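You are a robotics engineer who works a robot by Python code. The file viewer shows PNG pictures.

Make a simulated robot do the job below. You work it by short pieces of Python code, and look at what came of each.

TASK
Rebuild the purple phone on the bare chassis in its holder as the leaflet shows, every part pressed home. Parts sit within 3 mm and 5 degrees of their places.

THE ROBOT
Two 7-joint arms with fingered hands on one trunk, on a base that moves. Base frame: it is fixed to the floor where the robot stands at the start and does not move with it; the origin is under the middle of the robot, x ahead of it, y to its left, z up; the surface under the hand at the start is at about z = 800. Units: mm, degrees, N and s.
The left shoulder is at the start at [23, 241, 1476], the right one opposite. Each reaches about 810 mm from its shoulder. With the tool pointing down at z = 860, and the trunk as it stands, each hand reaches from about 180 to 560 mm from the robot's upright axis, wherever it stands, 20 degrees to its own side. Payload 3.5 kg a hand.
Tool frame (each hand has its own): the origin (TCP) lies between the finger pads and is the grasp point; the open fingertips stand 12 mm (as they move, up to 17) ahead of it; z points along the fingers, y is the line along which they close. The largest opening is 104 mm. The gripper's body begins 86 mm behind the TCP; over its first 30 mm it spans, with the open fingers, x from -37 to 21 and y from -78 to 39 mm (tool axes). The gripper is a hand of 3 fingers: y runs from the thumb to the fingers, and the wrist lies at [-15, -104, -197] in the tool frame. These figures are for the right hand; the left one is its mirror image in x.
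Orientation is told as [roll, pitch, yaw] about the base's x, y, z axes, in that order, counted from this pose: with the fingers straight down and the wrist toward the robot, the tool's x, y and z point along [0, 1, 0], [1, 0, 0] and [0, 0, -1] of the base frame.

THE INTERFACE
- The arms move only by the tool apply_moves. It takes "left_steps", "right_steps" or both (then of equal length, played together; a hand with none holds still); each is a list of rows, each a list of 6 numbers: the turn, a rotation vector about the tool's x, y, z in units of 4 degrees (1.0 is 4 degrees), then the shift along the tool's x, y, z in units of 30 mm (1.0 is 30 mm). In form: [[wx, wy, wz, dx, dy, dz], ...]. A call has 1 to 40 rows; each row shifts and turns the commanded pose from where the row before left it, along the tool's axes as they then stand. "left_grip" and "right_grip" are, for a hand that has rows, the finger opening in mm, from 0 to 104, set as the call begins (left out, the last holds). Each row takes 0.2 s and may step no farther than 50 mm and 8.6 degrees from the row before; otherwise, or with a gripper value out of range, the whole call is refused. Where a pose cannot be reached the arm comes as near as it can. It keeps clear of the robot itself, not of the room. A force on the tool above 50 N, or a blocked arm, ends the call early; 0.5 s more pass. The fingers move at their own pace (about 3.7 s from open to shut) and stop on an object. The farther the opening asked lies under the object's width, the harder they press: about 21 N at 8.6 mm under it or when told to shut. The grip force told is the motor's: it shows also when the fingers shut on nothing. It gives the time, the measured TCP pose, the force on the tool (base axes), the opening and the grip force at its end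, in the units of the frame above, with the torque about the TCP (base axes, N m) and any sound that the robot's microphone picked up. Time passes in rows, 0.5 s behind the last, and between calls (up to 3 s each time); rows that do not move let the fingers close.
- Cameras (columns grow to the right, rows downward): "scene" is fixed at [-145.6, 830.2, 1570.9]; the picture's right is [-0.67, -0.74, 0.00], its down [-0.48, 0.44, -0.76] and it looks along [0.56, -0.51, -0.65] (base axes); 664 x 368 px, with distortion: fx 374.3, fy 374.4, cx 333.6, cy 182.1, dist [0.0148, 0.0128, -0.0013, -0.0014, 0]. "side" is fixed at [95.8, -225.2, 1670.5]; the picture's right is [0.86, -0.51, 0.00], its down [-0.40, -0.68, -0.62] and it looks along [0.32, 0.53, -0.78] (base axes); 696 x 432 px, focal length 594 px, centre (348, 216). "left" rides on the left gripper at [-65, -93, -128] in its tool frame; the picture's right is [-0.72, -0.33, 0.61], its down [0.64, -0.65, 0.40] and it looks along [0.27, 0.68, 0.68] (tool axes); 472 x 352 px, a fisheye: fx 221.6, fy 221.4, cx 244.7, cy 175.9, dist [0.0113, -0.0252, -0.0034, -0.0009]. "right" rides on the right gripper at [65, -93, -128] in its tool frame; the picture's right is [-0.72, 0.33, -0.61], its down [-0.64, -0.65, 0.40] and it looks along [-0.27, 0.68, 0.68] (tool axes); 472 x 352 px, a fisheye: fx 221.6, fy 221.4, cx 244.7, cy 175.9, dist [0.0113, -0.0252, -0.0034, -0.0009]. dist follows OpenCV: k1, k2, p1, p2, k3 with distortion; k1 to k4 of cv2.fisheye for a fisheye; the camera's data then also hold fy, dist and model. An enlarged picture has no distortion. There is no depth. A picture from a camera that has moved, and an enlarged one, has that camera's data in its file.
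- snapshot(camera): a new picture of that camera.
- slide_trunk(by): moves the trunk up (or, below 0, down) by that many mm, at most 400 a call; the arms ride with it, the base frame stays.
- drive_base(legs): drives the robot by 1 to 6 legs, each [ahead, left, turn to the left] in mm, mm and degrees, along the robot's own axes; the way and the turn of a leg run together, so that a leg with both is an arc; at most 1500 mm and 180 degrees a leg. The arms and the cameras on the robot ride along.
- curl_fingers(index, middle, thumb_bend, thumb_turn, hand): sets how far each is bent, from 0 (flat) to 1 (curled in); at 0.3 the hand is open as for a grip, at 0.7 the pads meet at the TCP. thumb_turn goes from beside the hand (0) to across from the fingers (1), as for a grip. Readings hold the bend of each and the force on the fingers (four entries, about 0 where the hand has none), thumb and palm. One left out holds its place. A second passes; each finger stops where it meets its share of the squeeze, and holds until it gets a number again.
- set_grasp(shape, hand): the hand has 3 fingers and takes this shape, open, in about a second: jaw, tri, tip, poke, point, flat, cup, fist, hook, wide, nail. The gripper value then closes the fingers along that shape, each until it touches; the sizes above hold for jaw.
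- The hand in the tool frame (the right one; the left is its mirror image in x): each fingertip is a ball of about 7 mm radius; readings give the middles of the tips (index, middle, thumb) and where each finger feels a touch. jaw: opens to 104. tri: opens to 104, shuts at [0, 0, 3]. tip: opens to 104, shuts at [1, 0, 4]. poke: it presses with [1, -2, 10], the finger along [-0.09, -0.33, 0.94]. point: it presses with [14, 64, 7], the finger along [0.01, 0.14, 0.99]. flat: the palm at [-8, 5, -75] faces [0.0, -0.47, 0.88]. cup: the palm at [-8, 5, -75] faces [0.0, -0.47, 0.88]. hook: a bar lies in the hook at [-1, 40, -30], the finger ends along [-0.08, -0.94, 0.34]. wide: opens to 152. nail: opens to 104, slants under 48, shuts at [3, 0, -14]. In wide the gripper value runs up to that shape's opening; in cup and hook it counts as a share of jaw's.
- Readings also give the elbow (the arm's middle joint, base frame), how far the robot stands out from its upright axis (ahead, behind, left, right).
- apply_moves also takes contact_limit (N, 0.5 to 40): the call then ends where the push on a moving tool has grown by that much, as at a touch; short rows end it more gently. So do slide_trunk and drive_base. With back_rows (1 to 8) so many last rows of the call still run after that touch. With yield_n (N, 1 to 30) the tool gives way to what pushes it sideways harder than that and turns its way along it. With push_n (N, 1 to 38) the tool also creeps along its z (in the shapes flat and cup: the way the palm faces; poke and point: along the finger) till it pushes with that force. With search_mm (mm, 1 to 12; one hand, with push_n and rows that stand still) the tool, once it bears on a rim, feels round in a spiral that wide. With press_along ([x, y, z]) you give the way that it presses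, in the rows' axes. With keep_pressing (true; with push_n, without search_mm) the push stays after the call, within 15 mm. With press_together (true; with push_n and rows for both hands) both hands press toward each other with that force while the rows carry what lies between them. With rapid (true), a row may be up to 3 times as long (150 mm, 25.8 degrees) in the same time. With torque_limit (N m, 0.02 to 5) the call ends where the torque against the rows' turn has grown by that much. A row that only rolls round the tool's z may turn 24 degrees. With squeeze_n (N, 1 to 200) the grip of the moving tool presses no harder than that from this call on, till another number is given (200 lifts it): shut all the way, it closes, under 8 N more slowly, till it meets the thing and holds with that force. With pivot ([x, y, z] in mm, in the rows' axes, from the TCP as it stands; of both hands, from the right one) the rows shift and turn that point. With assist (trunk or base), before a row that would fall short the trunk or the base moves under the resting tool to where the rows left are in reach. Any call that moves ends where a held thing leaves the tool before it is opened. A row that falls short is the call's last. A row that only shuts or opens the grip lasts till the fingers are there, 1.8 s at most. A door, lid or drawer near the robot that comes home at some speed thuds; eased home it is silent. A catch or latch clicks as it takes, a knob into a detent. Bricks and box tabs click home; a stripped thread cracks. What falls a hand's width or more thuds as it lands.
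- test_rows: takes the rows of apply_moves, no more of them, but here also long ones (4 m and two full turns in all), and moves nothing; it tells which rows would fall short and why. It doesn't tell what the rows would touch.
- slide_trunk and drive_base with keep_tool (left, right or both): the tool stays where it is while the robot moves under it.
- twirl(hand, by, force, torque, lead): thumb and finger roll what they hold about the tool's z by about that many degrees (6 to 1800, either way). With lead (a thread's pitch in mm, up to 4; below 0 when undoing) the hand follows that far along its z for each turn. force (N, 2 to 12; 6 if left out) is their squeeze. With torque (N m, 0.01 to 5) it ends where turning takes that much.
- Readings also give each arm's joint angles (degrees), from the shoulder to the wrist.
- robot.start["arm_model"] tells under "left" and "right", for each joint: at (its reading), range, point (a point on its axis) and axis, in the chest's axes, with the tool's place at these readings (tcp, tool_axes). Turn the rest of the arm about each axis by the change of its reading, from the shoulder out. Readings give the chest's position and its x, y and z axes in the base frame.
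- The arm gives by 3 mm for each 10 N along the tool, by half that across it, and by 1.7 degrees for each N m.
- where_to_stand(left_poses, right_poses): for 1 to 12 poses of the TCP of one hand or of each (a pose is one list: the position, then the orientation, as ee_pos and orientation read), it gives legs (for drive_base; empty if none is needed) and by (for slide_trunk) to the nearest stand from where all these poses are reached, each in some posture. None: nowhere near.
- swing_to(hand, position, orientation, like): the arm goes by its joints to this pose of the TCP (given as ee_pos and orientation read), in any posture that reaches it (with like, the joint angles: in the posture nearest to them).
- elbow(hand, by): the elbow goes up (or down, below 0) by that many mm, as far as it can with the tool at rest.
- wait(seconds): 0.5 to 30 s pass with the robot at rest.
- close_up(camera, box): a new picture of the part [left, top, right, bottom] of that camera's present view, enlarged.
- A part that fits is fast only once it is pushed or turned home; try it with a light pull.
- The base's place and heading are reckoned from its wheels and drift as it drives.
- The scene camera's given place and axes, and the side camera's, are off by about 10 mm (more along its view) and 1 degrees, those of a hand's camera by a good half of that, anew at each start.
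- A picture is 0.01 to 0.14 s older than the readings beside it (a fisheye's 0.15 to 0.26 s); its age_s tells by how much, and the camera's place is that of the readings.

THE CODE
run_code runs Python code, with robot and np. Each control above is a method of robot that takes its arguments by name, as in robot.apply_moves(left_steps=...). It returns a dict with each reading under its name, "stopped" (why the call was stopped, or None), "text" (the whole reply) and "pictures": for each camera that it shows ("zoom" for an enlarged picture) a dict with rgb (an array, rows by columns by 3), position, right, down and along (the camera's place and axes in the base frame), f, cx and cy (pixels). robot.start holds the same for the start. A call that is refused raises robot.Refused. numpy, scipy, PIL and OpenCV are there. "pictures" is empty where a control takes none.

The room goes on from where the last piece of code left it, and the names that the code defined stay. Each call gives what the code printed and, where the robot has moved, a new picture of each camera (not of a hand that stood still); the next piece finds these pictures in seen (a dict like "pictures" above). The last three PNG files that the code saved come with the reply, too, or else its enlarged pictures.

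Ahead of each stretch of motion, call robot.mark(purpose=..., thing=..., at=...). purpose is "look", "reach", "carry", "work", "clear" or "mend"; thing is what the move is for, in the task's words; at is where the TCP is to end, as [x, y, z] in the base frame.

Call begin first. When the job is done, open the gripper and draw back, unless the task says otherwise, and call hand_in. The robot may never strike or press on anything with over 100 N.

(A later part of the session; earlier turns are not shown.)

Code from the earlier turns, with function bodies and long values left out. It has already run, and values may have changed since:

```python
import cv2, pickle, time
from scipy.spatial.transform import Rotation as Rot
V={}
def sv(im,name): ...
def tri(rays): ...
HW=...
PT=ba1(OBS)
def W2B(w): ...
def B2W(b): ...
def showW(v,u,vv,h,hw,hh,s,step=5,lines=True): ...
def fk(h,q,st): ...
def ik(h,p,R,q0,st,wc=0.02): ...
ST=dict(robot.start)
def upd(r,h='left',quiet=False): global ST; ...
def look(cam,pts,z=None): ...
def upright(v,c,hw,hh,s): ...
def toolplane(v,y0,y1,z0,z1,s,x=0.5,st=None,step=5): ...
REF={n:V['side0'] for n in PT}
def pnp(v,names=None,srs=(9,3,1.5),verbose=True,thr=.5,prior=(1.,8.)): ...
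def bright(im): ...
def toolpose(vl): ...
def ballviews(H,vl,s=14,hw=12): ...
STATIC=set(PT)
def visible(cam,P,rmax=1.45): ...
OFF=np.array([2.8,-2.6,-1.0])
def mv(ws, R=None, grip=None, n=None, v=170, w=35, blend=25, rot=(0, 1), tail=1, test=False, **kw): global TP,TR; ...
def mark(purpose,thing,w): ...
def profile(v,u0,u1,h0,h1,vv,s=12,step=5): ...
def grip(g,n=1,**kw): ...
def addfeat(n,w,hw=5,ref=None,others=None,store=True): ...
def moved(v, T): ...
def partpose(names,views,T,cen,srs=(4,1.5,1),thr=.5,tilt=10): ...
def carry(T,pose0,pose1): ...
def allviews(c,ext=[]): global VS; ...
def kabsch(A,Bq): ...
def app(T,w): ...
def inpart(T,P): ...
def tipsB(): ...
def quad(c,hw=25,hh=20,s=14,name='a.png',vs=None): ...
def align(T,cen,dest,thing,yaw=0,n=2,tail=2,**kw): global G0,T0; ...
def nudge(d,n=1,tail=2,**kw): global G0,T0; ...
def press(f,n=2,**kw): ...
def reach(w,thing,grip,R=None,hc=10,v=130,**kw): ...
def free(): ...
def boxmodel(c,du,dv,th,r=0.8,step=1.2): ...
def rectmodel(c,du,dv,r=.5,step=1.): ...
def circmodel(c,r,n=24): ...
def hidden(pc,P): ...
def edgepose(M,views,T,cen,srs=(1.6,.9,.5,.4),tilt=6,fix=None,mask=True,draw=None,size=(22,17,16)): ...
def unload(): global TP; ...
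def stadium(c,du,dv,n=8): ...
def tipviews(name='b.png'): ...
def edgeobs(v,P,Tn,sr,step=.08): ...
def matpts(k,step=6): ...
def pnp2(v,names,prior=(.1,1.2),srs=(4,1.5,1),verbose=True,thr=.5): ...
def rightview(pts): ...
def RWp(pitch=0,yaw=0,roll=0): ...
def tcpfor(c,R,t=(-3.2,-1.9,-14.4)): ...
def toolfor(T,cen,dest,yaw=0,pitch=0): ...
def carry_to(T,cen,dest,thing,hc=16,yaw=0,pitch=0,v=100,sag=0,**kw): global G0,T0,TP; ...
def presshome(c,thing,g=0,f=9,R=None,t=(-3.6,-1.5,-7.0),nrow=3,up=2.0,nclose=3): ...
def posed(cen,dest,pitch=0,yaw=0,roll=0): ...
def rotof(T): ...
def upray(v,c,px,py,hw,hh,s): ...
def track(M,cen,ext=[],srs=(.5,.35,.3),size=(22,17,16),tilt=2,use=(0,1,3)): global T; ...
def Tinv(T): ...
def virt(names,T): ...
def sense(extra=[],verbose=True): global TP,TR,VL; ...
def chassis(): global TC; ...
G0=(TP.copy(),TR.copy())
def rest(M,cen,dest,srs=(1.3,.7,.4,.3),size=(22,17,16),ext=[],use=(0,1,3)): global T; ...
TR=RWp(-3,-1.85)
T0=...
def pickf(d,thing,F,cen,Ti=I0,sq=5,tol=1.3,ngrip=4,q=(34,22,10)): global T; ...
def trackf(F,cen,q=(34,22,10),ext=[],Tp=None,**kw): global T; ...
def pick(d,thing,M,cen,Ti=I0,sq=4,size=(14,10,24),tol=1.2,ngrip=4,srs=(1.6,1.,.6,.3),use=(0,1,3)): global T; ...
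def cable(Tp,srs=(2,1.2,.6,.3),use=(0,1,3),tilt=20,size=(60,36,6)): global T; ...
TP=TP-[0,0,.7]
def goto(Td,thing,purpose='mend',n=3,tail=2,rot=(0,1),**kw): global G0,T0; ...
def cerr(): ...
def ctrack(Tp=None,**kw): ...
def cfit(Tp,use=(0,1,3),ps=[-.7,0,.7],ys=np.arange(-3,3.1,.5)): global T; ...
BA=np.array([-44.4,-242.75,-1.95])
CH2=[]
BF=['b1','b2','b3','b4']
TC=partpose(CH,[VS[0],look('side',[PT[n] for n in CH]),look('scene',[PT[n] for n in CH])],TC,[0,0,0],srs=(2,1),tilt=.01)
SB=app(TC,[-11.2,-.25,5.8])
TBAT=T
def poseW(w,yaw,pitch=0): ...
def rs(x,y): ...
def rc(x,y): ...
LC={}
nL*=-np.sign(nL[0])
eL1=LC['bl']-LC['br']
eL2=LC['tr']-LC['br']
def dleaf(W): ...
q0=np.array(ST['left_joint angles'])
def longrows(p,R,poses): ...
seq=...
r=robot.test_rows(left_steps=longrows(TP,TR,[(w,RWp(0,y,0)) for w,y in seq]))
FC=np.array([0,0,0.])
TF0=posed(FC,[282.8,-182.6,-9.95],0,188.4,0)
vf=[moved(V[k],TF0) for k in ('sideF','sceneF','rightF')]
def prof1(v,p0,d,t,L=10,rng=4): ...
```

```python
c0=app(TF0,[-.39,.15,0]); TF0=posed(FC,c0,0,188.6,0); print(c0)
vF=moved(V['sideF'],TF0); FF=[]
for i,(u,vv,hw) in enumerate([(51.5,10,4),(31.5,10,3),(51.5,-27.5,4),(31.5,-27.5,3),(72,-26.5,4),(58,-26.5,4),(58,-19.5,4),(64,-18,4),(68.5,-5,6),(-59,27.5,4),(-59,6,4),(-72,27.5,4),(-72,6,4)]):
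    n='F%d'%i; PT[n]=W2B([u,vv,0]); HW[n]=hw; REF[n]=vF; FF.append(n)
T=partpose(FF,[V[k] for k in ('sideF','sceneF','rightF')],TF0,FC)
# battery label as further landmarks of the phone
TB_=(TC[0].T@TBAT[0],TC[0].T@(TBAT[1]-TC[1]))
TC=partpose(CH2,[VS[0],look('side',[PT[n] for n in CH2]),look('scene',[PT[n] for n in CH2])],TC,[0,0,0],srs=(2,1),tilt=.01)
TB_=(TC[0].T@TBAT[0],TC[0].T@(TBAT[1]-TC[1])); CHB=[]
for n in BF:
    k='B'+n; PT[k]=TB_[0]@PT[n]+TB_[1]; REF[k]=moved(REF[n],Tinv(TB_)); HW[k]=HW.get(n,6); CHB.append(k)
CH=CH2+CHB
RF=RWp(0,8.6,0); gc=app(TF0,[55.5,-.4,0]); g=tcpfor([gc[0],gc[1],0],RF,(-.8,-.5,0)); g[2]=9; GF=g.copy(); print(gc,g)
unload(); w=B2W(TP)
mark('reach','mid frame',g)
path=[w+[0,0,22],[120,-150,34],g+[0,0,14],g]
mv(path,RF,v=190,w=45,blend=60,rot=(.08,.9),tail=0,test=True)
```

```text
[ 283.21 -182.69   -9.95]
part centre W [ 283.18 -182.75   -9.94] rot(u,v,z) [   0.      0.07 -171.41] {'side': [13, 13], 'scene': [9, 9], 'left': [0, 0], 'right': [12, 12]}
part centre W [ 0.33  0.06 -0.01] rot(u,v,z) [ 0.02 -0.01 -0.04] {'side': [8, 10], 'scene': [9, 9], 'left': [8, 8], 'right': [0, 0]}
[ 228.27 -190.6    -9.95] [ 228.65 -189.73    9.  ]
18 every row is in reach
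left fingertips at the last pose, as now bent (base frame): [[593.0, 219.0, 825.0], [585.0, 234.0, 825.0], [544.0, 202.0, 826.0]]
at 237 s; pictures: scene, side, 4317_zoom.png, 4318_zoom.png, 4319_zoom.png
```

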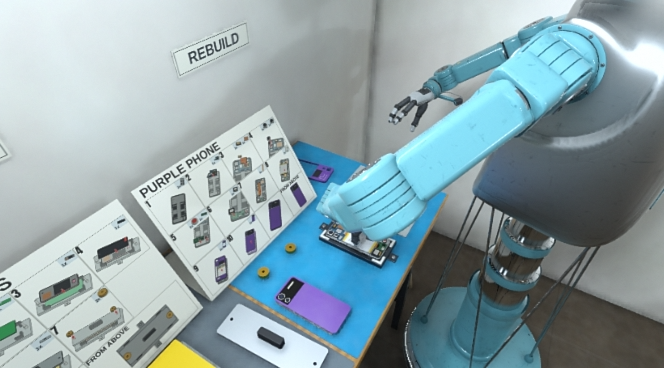

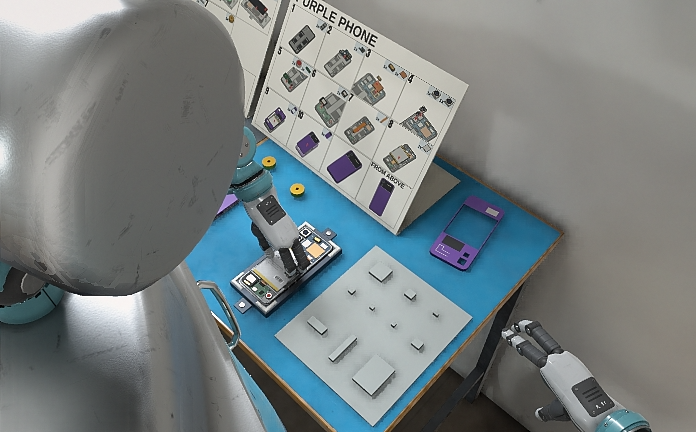

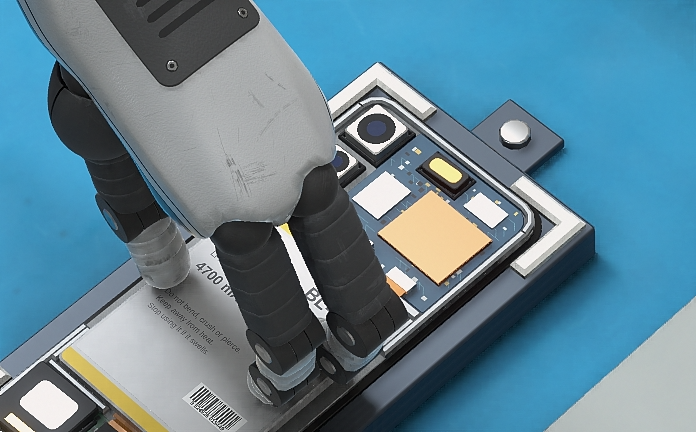

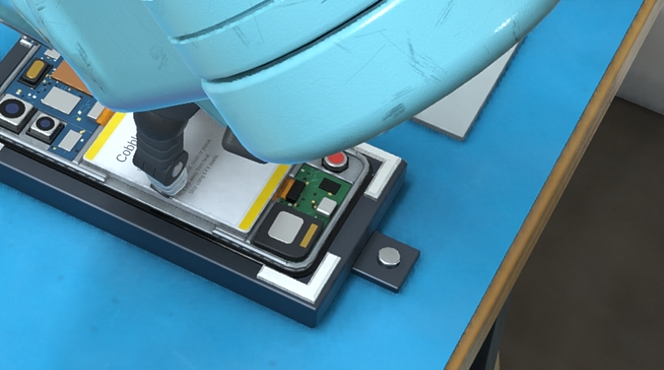

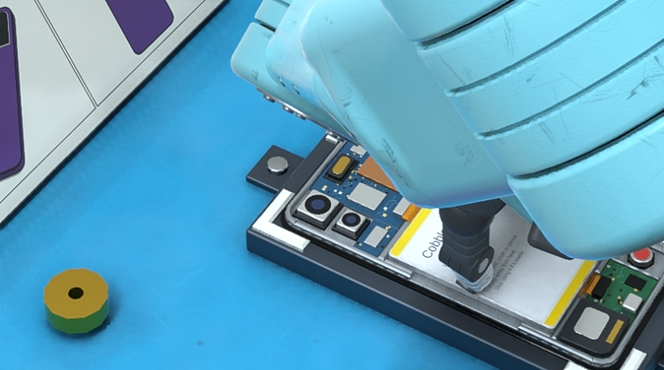

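```python
g=GF.copy(); g[2]=13
mark('reach','mid frame',g)
path=[w+[0,0,22],[120,-150,34],g+[0,0,12],g]
r=mv(path,RF,v=190,w=45,blend=60,rot=(.08,.9),tail=0)
r=upd(robot.set_grasp(shape='nail',hand='left'))
allviews(gc,[app(TF0,[-60,15,0])]); quad(gc,66,50,5.5)
```

```text
t 237.8 pos [287.6, 326.7, 842.5] W [-10.7    1.67  24.8 ] ori [0.4, -0.8, -73.7] F [0.5, 0.3, -0.9] gap 35.6 gf 0.0 ff [0.0, 0.0, 0.1, 0.1, 0.0, 0.1] tips [[-6.0, 24.5, 3.4], [10.8, 25.1, 3.2], [-0.6, -25.7, 2.9]] stopped stopped in row 3 (left hand): the held thing left the tool; the commanded pose is now the measured one ["left joints allow a turn about the tool's z of: [200.0, -20.0]", 'stopped in row 3 (left hand): the held thing left the tool; the commanded pose is now the measured one']
t 238.7 pos [287.6, 326.7, 842.5] W [-10.7    1.67  24.8 ] ori [0.3, -0.8, -73.7] F [-0.1, -0.1, -0.2] gap 92.1 gf 0.1 ff [0.1, 0.1, 0.0, 0.0, 0.0, 0.1] tips [[-0.3, 55.9, 2.8], [8.4, -2.3, -43.5], [0.5, -56.8, 0.7]] stopped None []
left pts 20 / 25 edges 49 / 49 dp [ 1.9   0.75 -0.62] drot [ 0.08 -0.07  0.  ]
true W [-9.5  -2.12 23.95] ori [  0.42  -0.73 -90.09] off [ 2.23 -3.28 -0.84]
at 241 s; pictures: scene, left, side, a.png
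```

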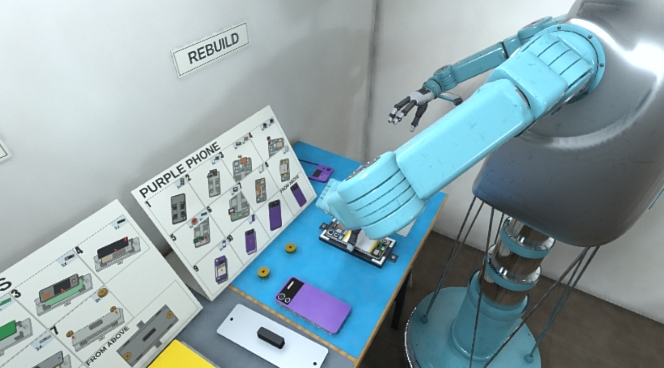

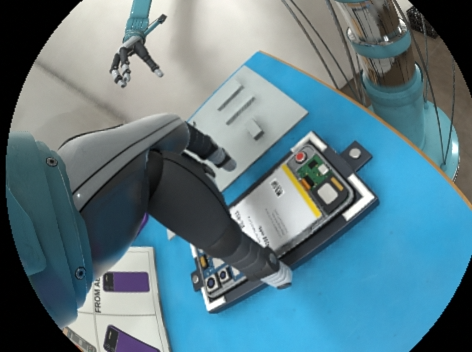

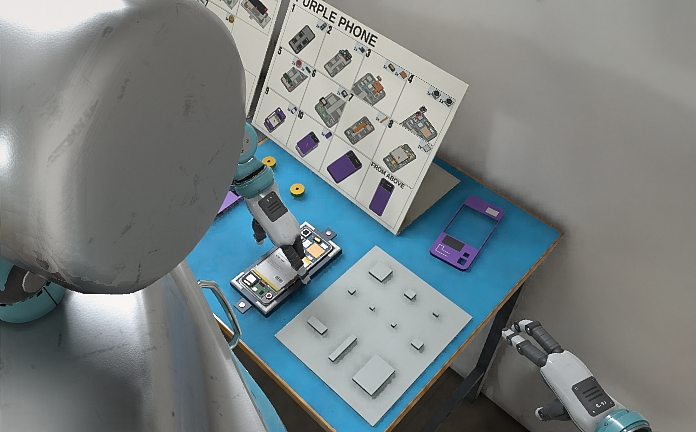

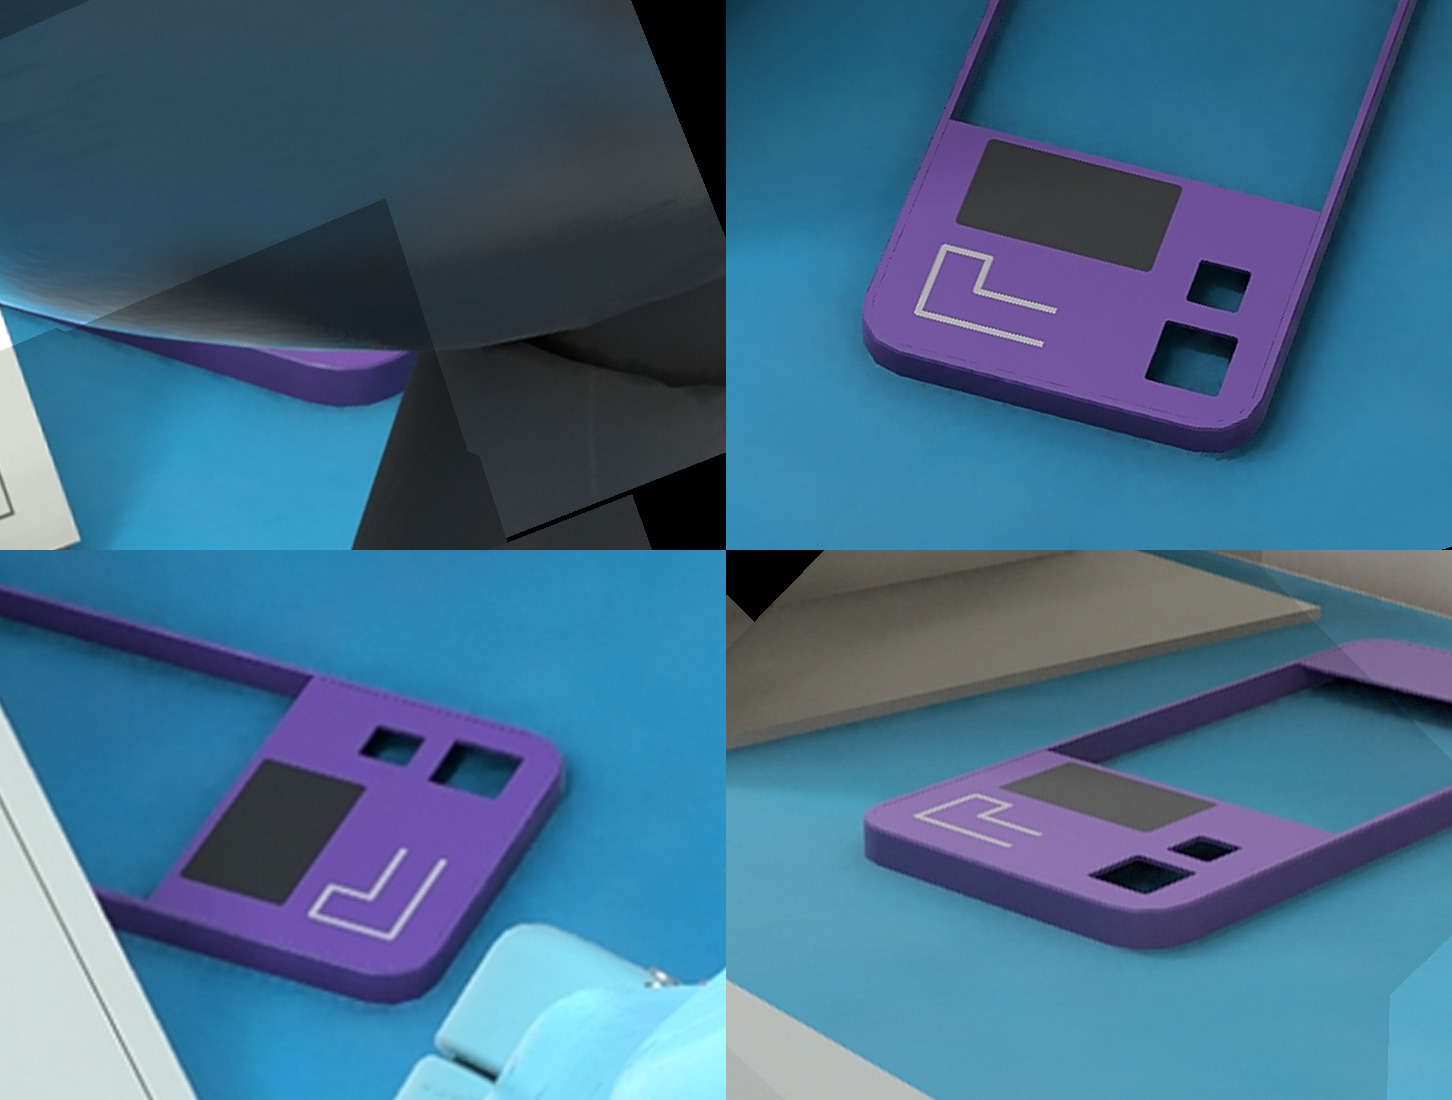

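```python
Tchk=partpose(BF,[VS[0],look('side',[W2B(SB)])],TBAT,BA)
w=B2W(TP); g=GF.copy(); g[2]=-1
mark('reach','mid frame',g)
path=[w+[8,-10,8],[120,-150,30],g+[0,0,18],g]
r=mv(path,RF,v=190,w=45,blend=60,rot=(.03,.88),tail=2,grip=58)
allviews(gc,[app(TF0,[-60,15,0])]); print(inpart(TF0,tipsB())); quad(gc,66,50,5.5)
```

```text
part centre W [-11.15  -0.25   4.36] rot(u,v,z) [-0.05 -0.09  0.08] {'side': [6, 6], 'scene': [0, 0], 'left': [8, 8], 'right': [0, 0]}
Traceback (most recent call last):
  File "code195", line 5, in <module>
    r=mv(path,RF,v=190,w=45,blend=60,rot=(.03,.88),tail=2,grip=58)
  File "code26", line 22, in mv
    r=upd(robot.apply_moves(left_steps=rows,**kw))
          ~~~~~~~~~~~~~~~~~^^^^^^^^^^^^^^^^^^^^^^
Refused: row 5 steps farther than a row can; nothing moved
at 243 s; pictures: scene, side, 4357_zoom.png
```

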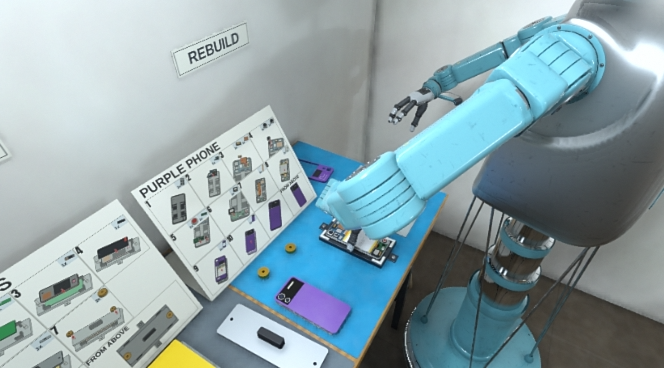

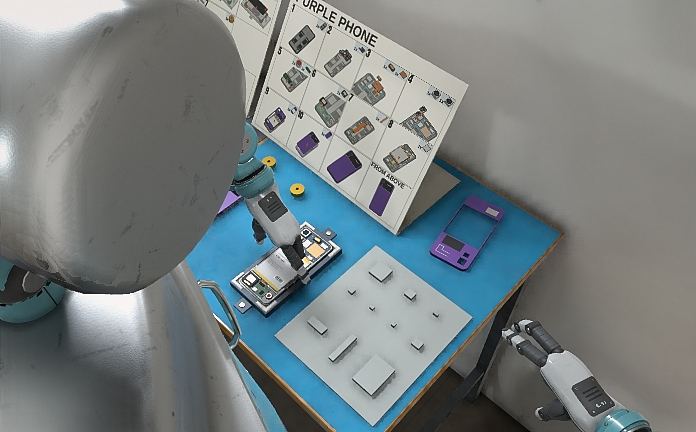

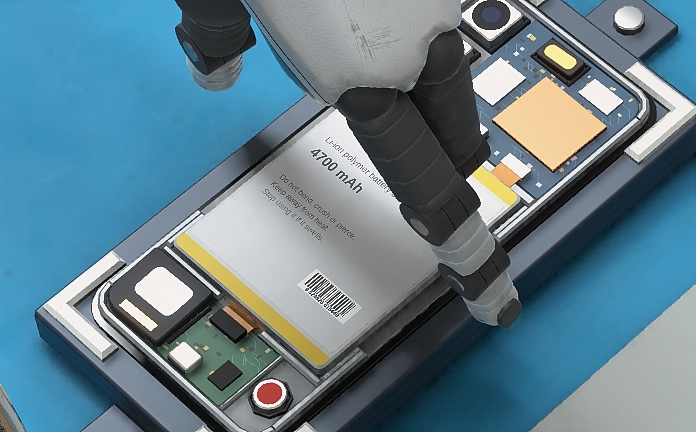

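```python
r=mv(path,RF,v=190,w=38,blend=60,rot=(.03,.88),tail=2,grip=58)
allviews(gc,[app(TF0,[-60,15,0])]); print(inpart(TF0,tipsB())); quad(gc,66,50,5.5)
```

```text
t 249.7 pos [569.1, 213.2, 817.5] W [ 226.56 -187.62   -0.2 ] ori [-0.1, 0.1, 25.0] F [-0.2, 0.6, -0.6] gap 58.7 gf 0.1 ff [0.1, 0.0, 0.0, 0.1, 0.0, 0.1] tips [[0.0, 36.0, -5.6], [9.6, -2.9, -47.1], [-0.8, -37.5, -6.9]] stopped None ['left_mean force: [0.14, 0.05, 0.05]', 'right_mean force: [0.17, -0.21, 0.0]', "left joints allow a turn about the tool's z of: [50.0, -40.0]"]
left pts 6 / 6 edges 37 / 37 dp [-0.87 -2.69 -0.2 ] drot [ 0.03 -0.01 -0.07]
true W [ 227.31 -190.74   -0.12] ori [-0.11  0.17  8.57] off [ 1.61 -2.77  0.08]
[[ 20.46  -0.39  15.32]
 [ 59.23 -10.09  56.92]
 [ 93.96   0.36  16.84]]
at 250 s; pictures: scene, left, side, a.png
```

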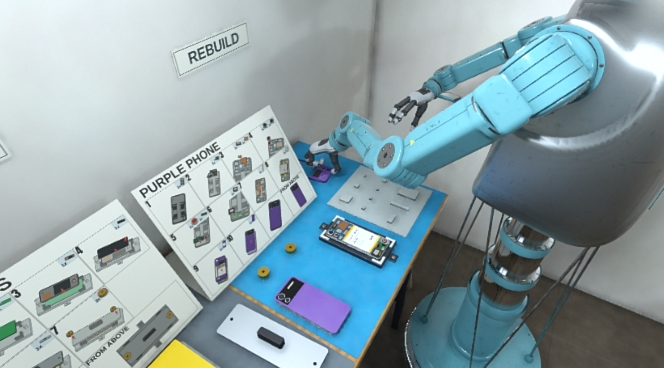

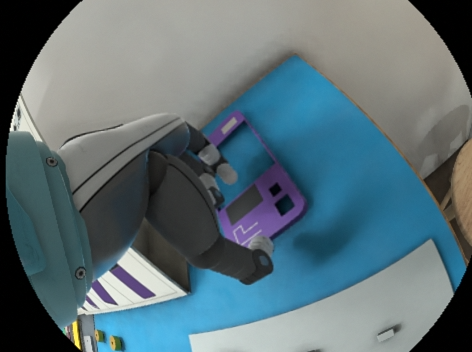

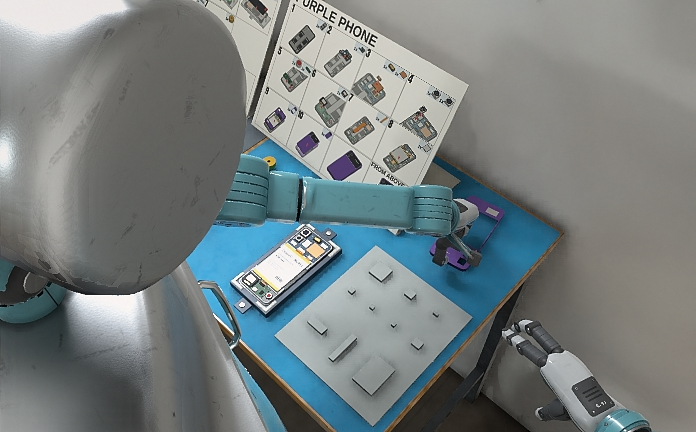

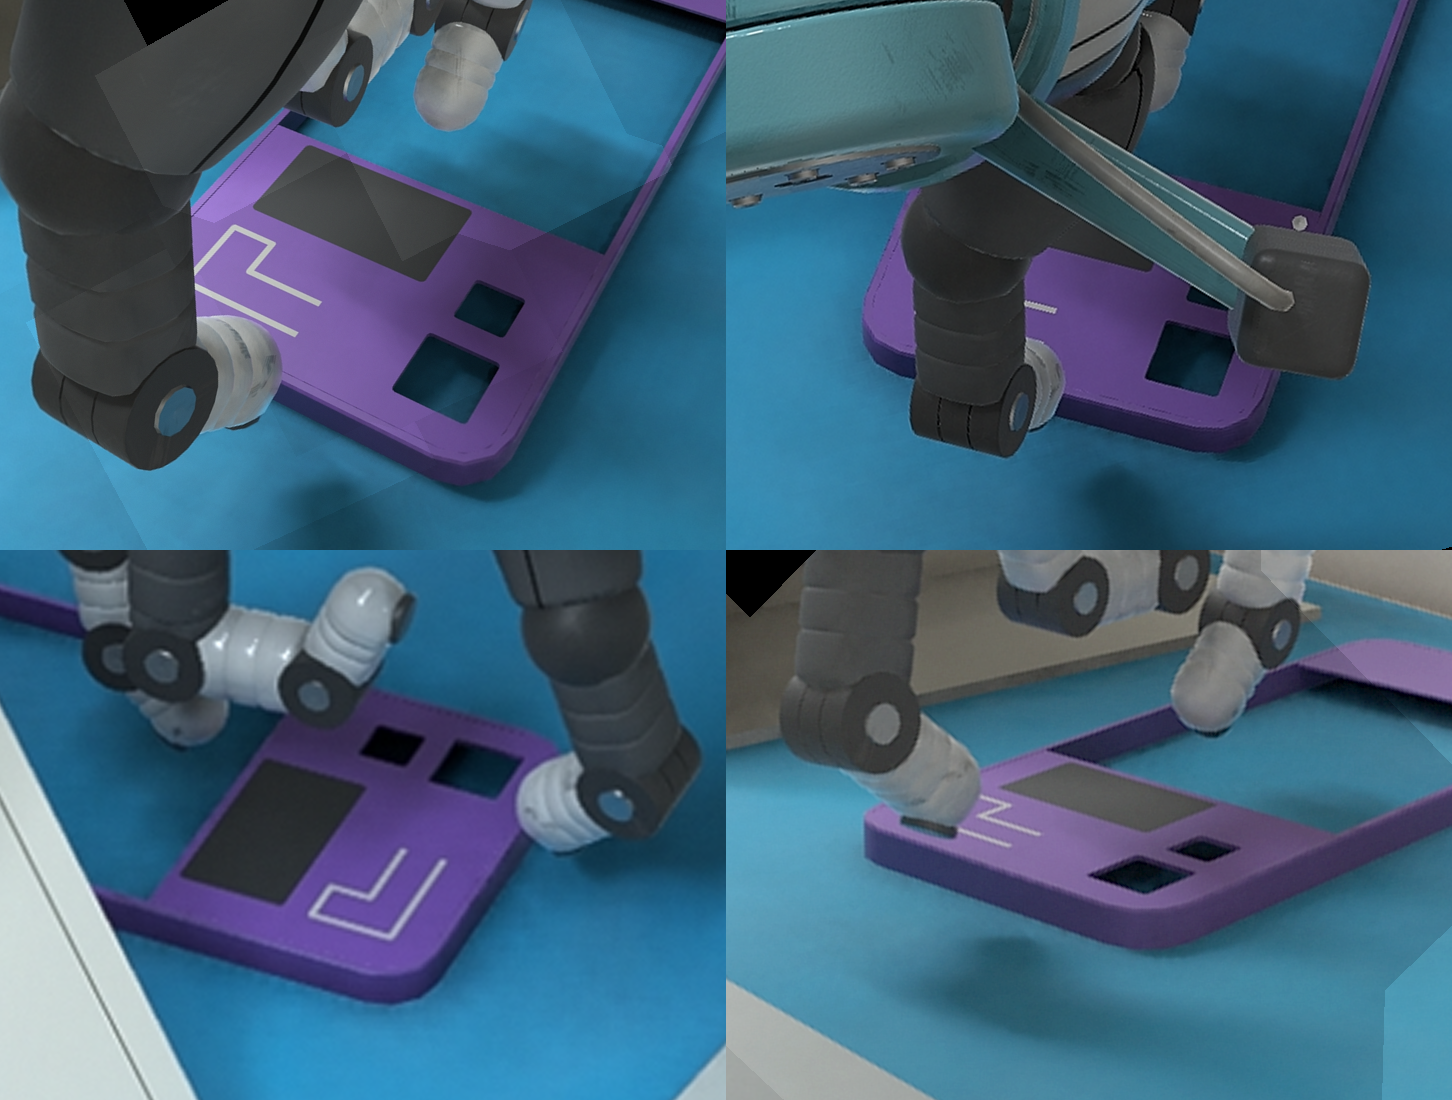

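```python
P=[W2B([u,v,0]) for u in (-70,-10,62) for v in (-25,25)]
V['scene8']=look('scene',P); V['side8']=look('side',P); V['right8']=rightview(P)
TC=partpose(CH,[V['side8'],V['scene8']],TC,[0,0,0],srs=(2,1),tilt=.01); TC8=TC
w=B2W(TP); d=app(TF0,[-1.6,-.9,0])-app(TF0,[0,0,0]); g=w+d; g[2]=-15
mark('reach','mid frame',g)
r=mv([w+d+[0,0,-4],g],RF,n=4,blend=3,tail=2,grip=54)
allviews(gc,[app(TF0,[-60,15,0])]); T=partpose(FF,VS,TF0,FC); print(inpart(TF0,tipsB())[::2],inpart(T,tipsB())[::2]); quad(gc,55,40,6.5)
```

```text
part centre W [ 0.42 -0.23  0.15] rot(u,v,z) [ 0.02 -0.01 -0.04] {'side': [18, 20], 'scene': [20, 20], 'left': [0, 0], 'right': [0, 0]}
t 251.3 pos [569.1, 215.3, 802.7] W [ 227.16 -185.61  -15.  ] ori [0.1, -0.4, 25.0] F [-0.3, 0.5, 0.3] gap 53.6 gf 0.1 ff [0.0, 0.0, 0.0, 0.0, 0.1, 0.0] tips [[0.2, 33.9, -10.7], [8.7, -4.4, -46.7], [-0.1, -35.3, -10.3]] stopped stopped in row 6 (left hand): the held thing left the tool; the commanded pose is now the measured one ['left_mean force: [-0.59, -0.2, 0.86]', 'right_mean force: [-0.27, 0.11, 0.31]', "left joints allow a turn about the tool's z of: [50.0, -30.0]", 'stopped in row 6 (left hand): the held thing left the tool; the commanded pose is now the measured one']
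left pts 5 / 5 edges 38 / 38 dp [-2.54 -1.23  1.92] drot [-0.06  0.18  0.07]
true W [ 228.78 -188.43  -16.02] ori [-0.06 -0.04  8.61] off [ 2.36 -2.24 -1.02]
part centre W [ 283.28 -182.72   -9.95] rot(u,v,z) [  -0.09    0.07 -171.4 ] {'side': [6, 6], 'scene': [8, 8], 'left': [10, 11], 'right': [11, 11]}
[[20.78 -2.68  4.65]
 [89.98 -2.37  4.2 ]] [[20.84 -2.73  4.68]
 [90.04 -2.41  4.31]]
at 251 s; pictures: scene, left, side, a.png
```

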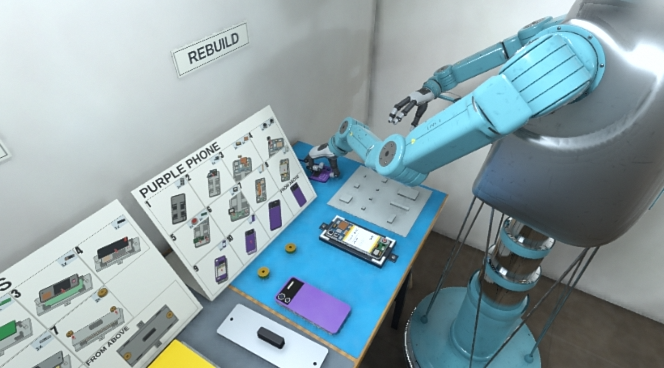

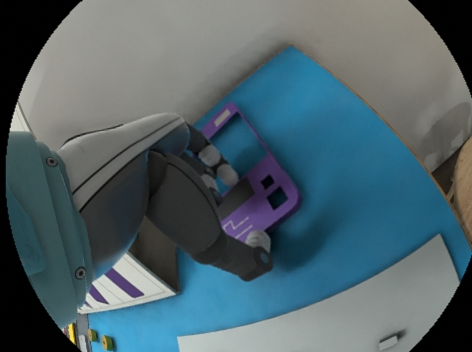

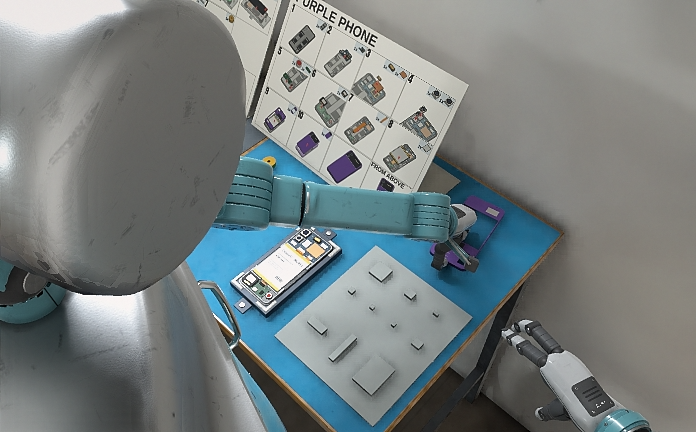

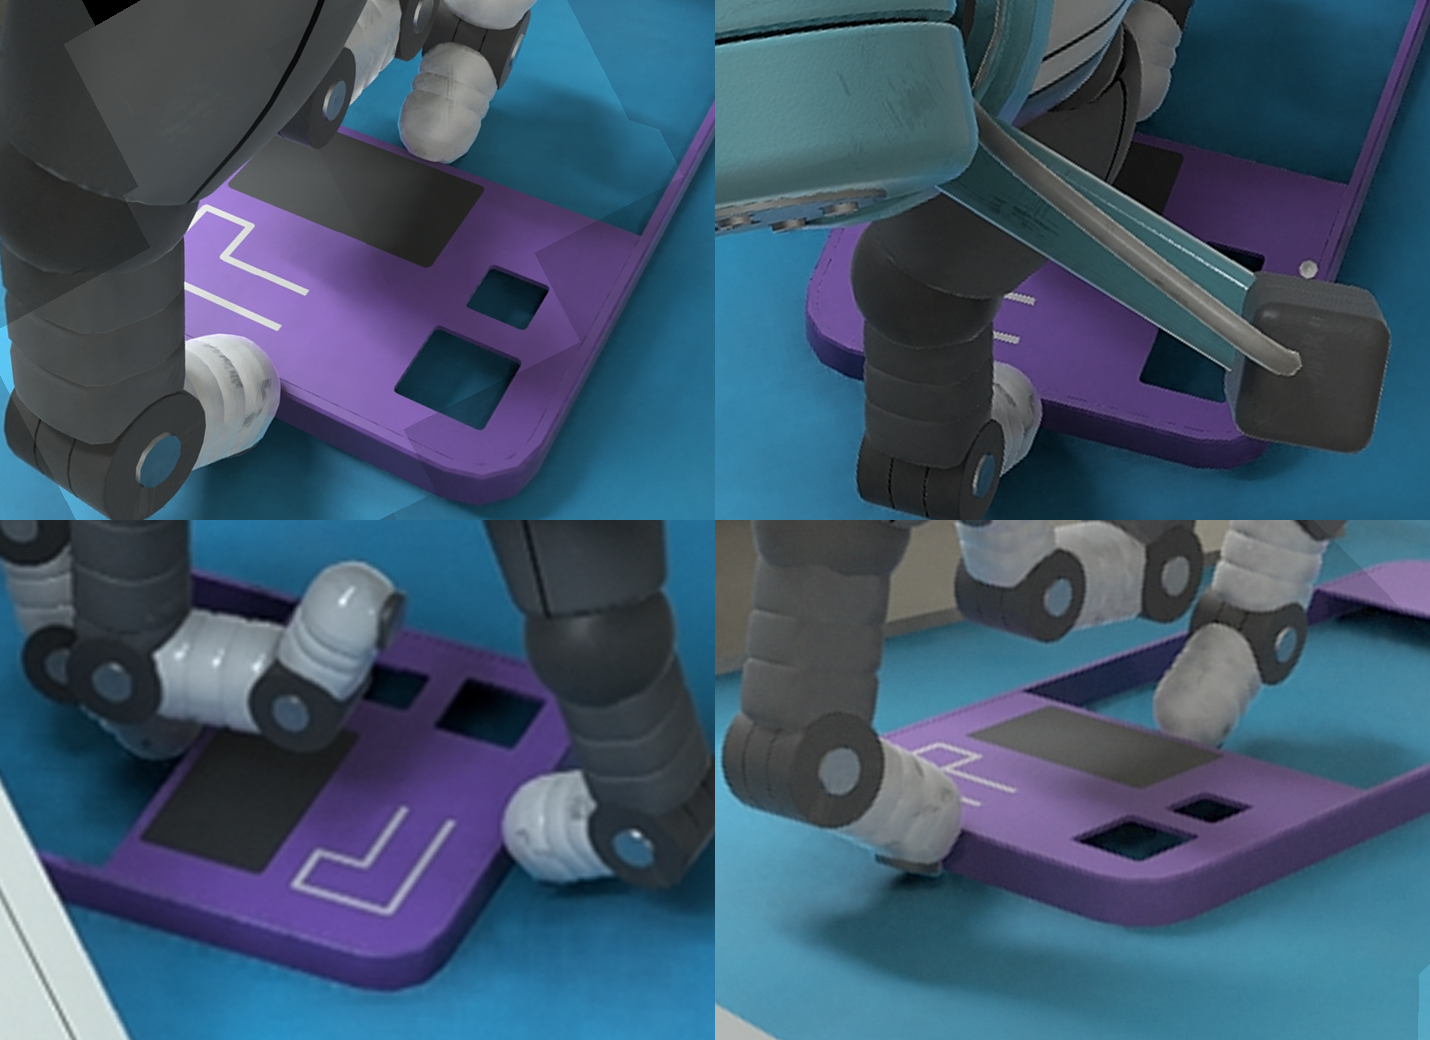

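```python
w=B2W(TP); d=app(TF0,[0,.9,0])-app(TF0,[0,0,0]); g=w+d; g[2]=-18.4
mark('reach','mid frame',g-[0,0,2.7])
r=mv([g],n=2,tail=2)
sense([W2B(gc)]); tp=inpart(TF0,tipsB())[::2]; print(tp)
w=B2W(TP)
if max(ST['left_finger forces'])<3 and abs(tp[:,0].mean()-55.5)<1.3 and abs(tp[:,1].mean()+1.5)<1.6 and abs(w[2]+18.4)<1.2:
    for n in ['fg','fr1','fr2','fr3']: STATIC.discard(n)
    r=mv([[w[0],w[1],-21.2]],n=1,tail=5,grip=0,squeeze_n=6)
    allviews(gc,[app(TF0,[-60,15,0])]); T=partpose(FF,VS,TF0,FC); print(inpart(T,tipsB())[::2]); quad(gc,55,40,6.5)
```

```text
t 252.2 pos [571.6, 214.8, 800.3] W [ 229.42 -186.8   -17.4 ] ori [0.1, -0.4, 25.0] F [-0.6, -0.9, 0.8] gap 54.0 gf 0.0 ff [0.0, 0.0, 0.0, 0.0, 0.0, 0.0] tips [[0.1, 33.5, -9.5], [8.7, -4.4, -46.7], [-0.6, -34.9, -11.2]] stopped None ['left_mean force: [0.23, 0.37, -0.51]', 'right_mean force: [0.27, -0.05, 0.01]', "left joints allow a turn about the tool's z of: [50.0, -30.0]"]
left pts 4 / 4 edges 36 / 36 dp [-3.24 -1.36 -0.72] drot [ 0.07 -0.02  0.04]
true W [ 229.25 -189.43  -18.67] ori [ 0.03 -0.32  8.58] off [ 0.6  -2.56 -1.27]
[[20.91 -1.49  0.96]
 [89.32 -0.82  2.28]]
t 253.6 pos [572.4, 213.8, 799.2] W [ 229.9  -187.99  -18.5 ] ori [-0.1, -0.4, 25.0] F [-0.1, -1.0, 2.9] gap 49.5 gf 4.7 ff [3.2, 0.0, 0.0, 0.0, 4.0, 0.0] tips [[-1.2, 30.9, -12.6], [8.7, -3.7, -54.5], [-0.7, -31.8, -13.8]] stopped None ['left_mean force: [-0.22, -0.67, 2.55]', 'left_touch: [[-0.6, 27.2, -8.6], -, [1.3, -26.2, -7.0]]', 'right_mean force: [-0.13, 0.07, -0.05]', "left joints allow a turn about the tool's z of: [50.0, -30.0]"]
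left pts 1 / 1 edges 36 / 36 dp [-1.16 -1.53 -0.11] drot [-0.02  0.01  0.04]
true W [ 229.6  -190.09  -19.64] ori [ 0.03 -0.39  8.64] off [ 0.31 -2.09 -1.14]
part centre W [ 284.31 -183.05  -10.07] rot(u,v,z) [  -0.33   -0.03 -171.23] {'side': [2, 5], 'scene': [7, 7], 'left': [10, 10], 'right': [0, 5]}
[[24.34 -0.13  3.22]
 [87.05 -0.77  3.96]]
at 254 s; pictures: scene, left, side, a.png
```

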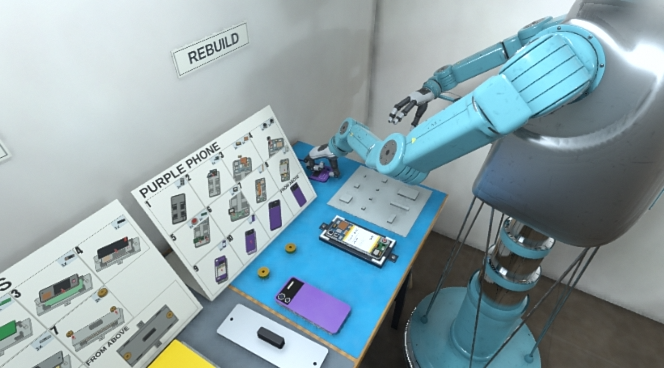

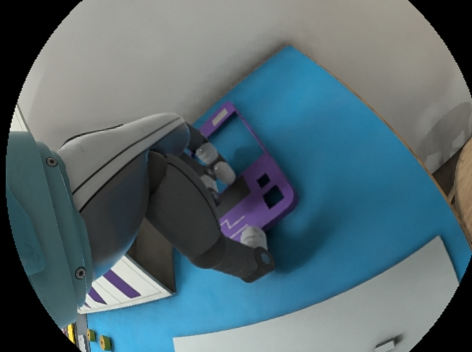

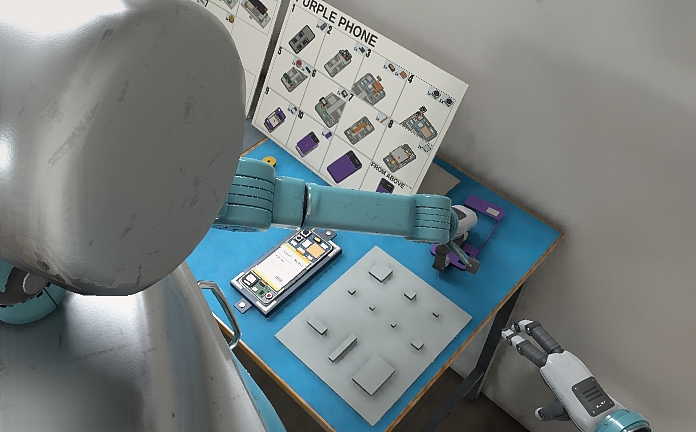

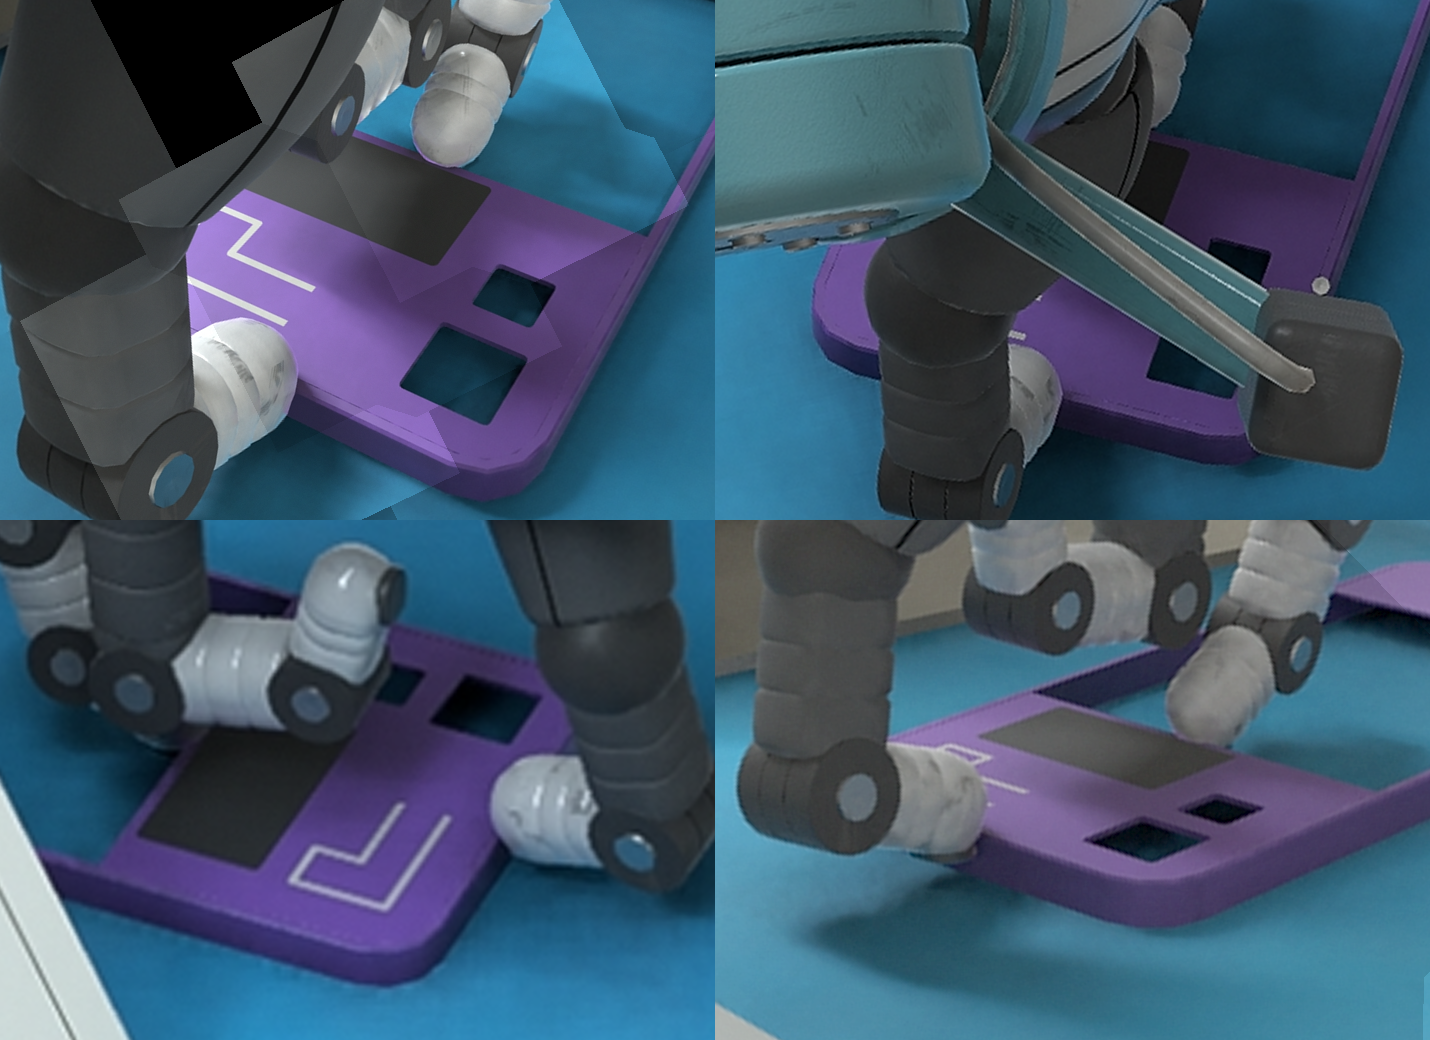

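```python
def ftrack(q=(100,70,3.6),Tp=None,c=FC,**kw):
    global T
    T1=Tp or carry(T0,G0,(TP,TR)); allviews(app(T1,[55,0,0]),[app(T1,x) for x in ([-65,17,0],[0,0,0],[68,-22,0],[40,-27,0],[40,10,0])]); T1=Tp or carry(T0,G0,(TP,TR)); print('pred',app(T1,FC))
    T=partpose(FF,VS,T1,FC,**kw); print('tips in part',inpart(T,tipsB())[::2]); print('ends',app(T,[82,0,0]),app(T,[-82,0,0])); quad(app(T,c),*q); return app(T,FC)
mark('carry','mid frame',B2W(TP)+[0,0,8])
r=nudge([0,0,9],n=4,tail=3)
c=ftrack(srs=(6,2,1))
```

```text
t 255.1 pos [568.8, 213.7, 806.5] W [ 226.42 -187.06  -11.2 ] ori [0.2, -0.3, 25.0] F [-0.1, -0.4, -0.6] gap 45.8 gf 5.6 ff [8.7, 0.0, 0.1, 0.1, 5.1, 0.0] tips [[-1.3, 29.6, -13.1], [8.7, -2.9, -58.7], [-0.8, -31.5, -13.4]] stopped None ['left_mean force: [-0.15, -0.15, 0.07]', 'left_touch: [[1.3, 28.0, -6.8], -, [2.8, -25.9, -5.5]]', 'right_mean force: [-0.14, -0.2, -0.15]', "left joints allow a turn about the tool's z of: [50.0, -30.0]"]
left pts 2 / 2 edges 37 / 38 dp [-1.26 -1.74  0.9 ] drot [ 0.01  0.02 -0.08]
true W [ 228.31 -189.6   -12.55] ori [ 0.02 -0.27  8.6 ] off [ 2.54 -1.9  -1.35]
pred [ 283.05 -182.59   -3.09]
part centre W [ 284.06 -182.67   -4.36] rot(u,v,z) [  -9.03   -0.13 -171.35] {'side': [5, 5], 'scene': [8, 8], 'left': [8, 9], 'right': [0, 7]}
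tips in part [[26.63 -0.99  4.9 ]
 [87.73 -1.51  4.69]]
ends [ 202.99 -195.     -4.18] [ 365.13 -170.34   -4.54]
at 255 s; pictures: scene, left, side, a.png
```

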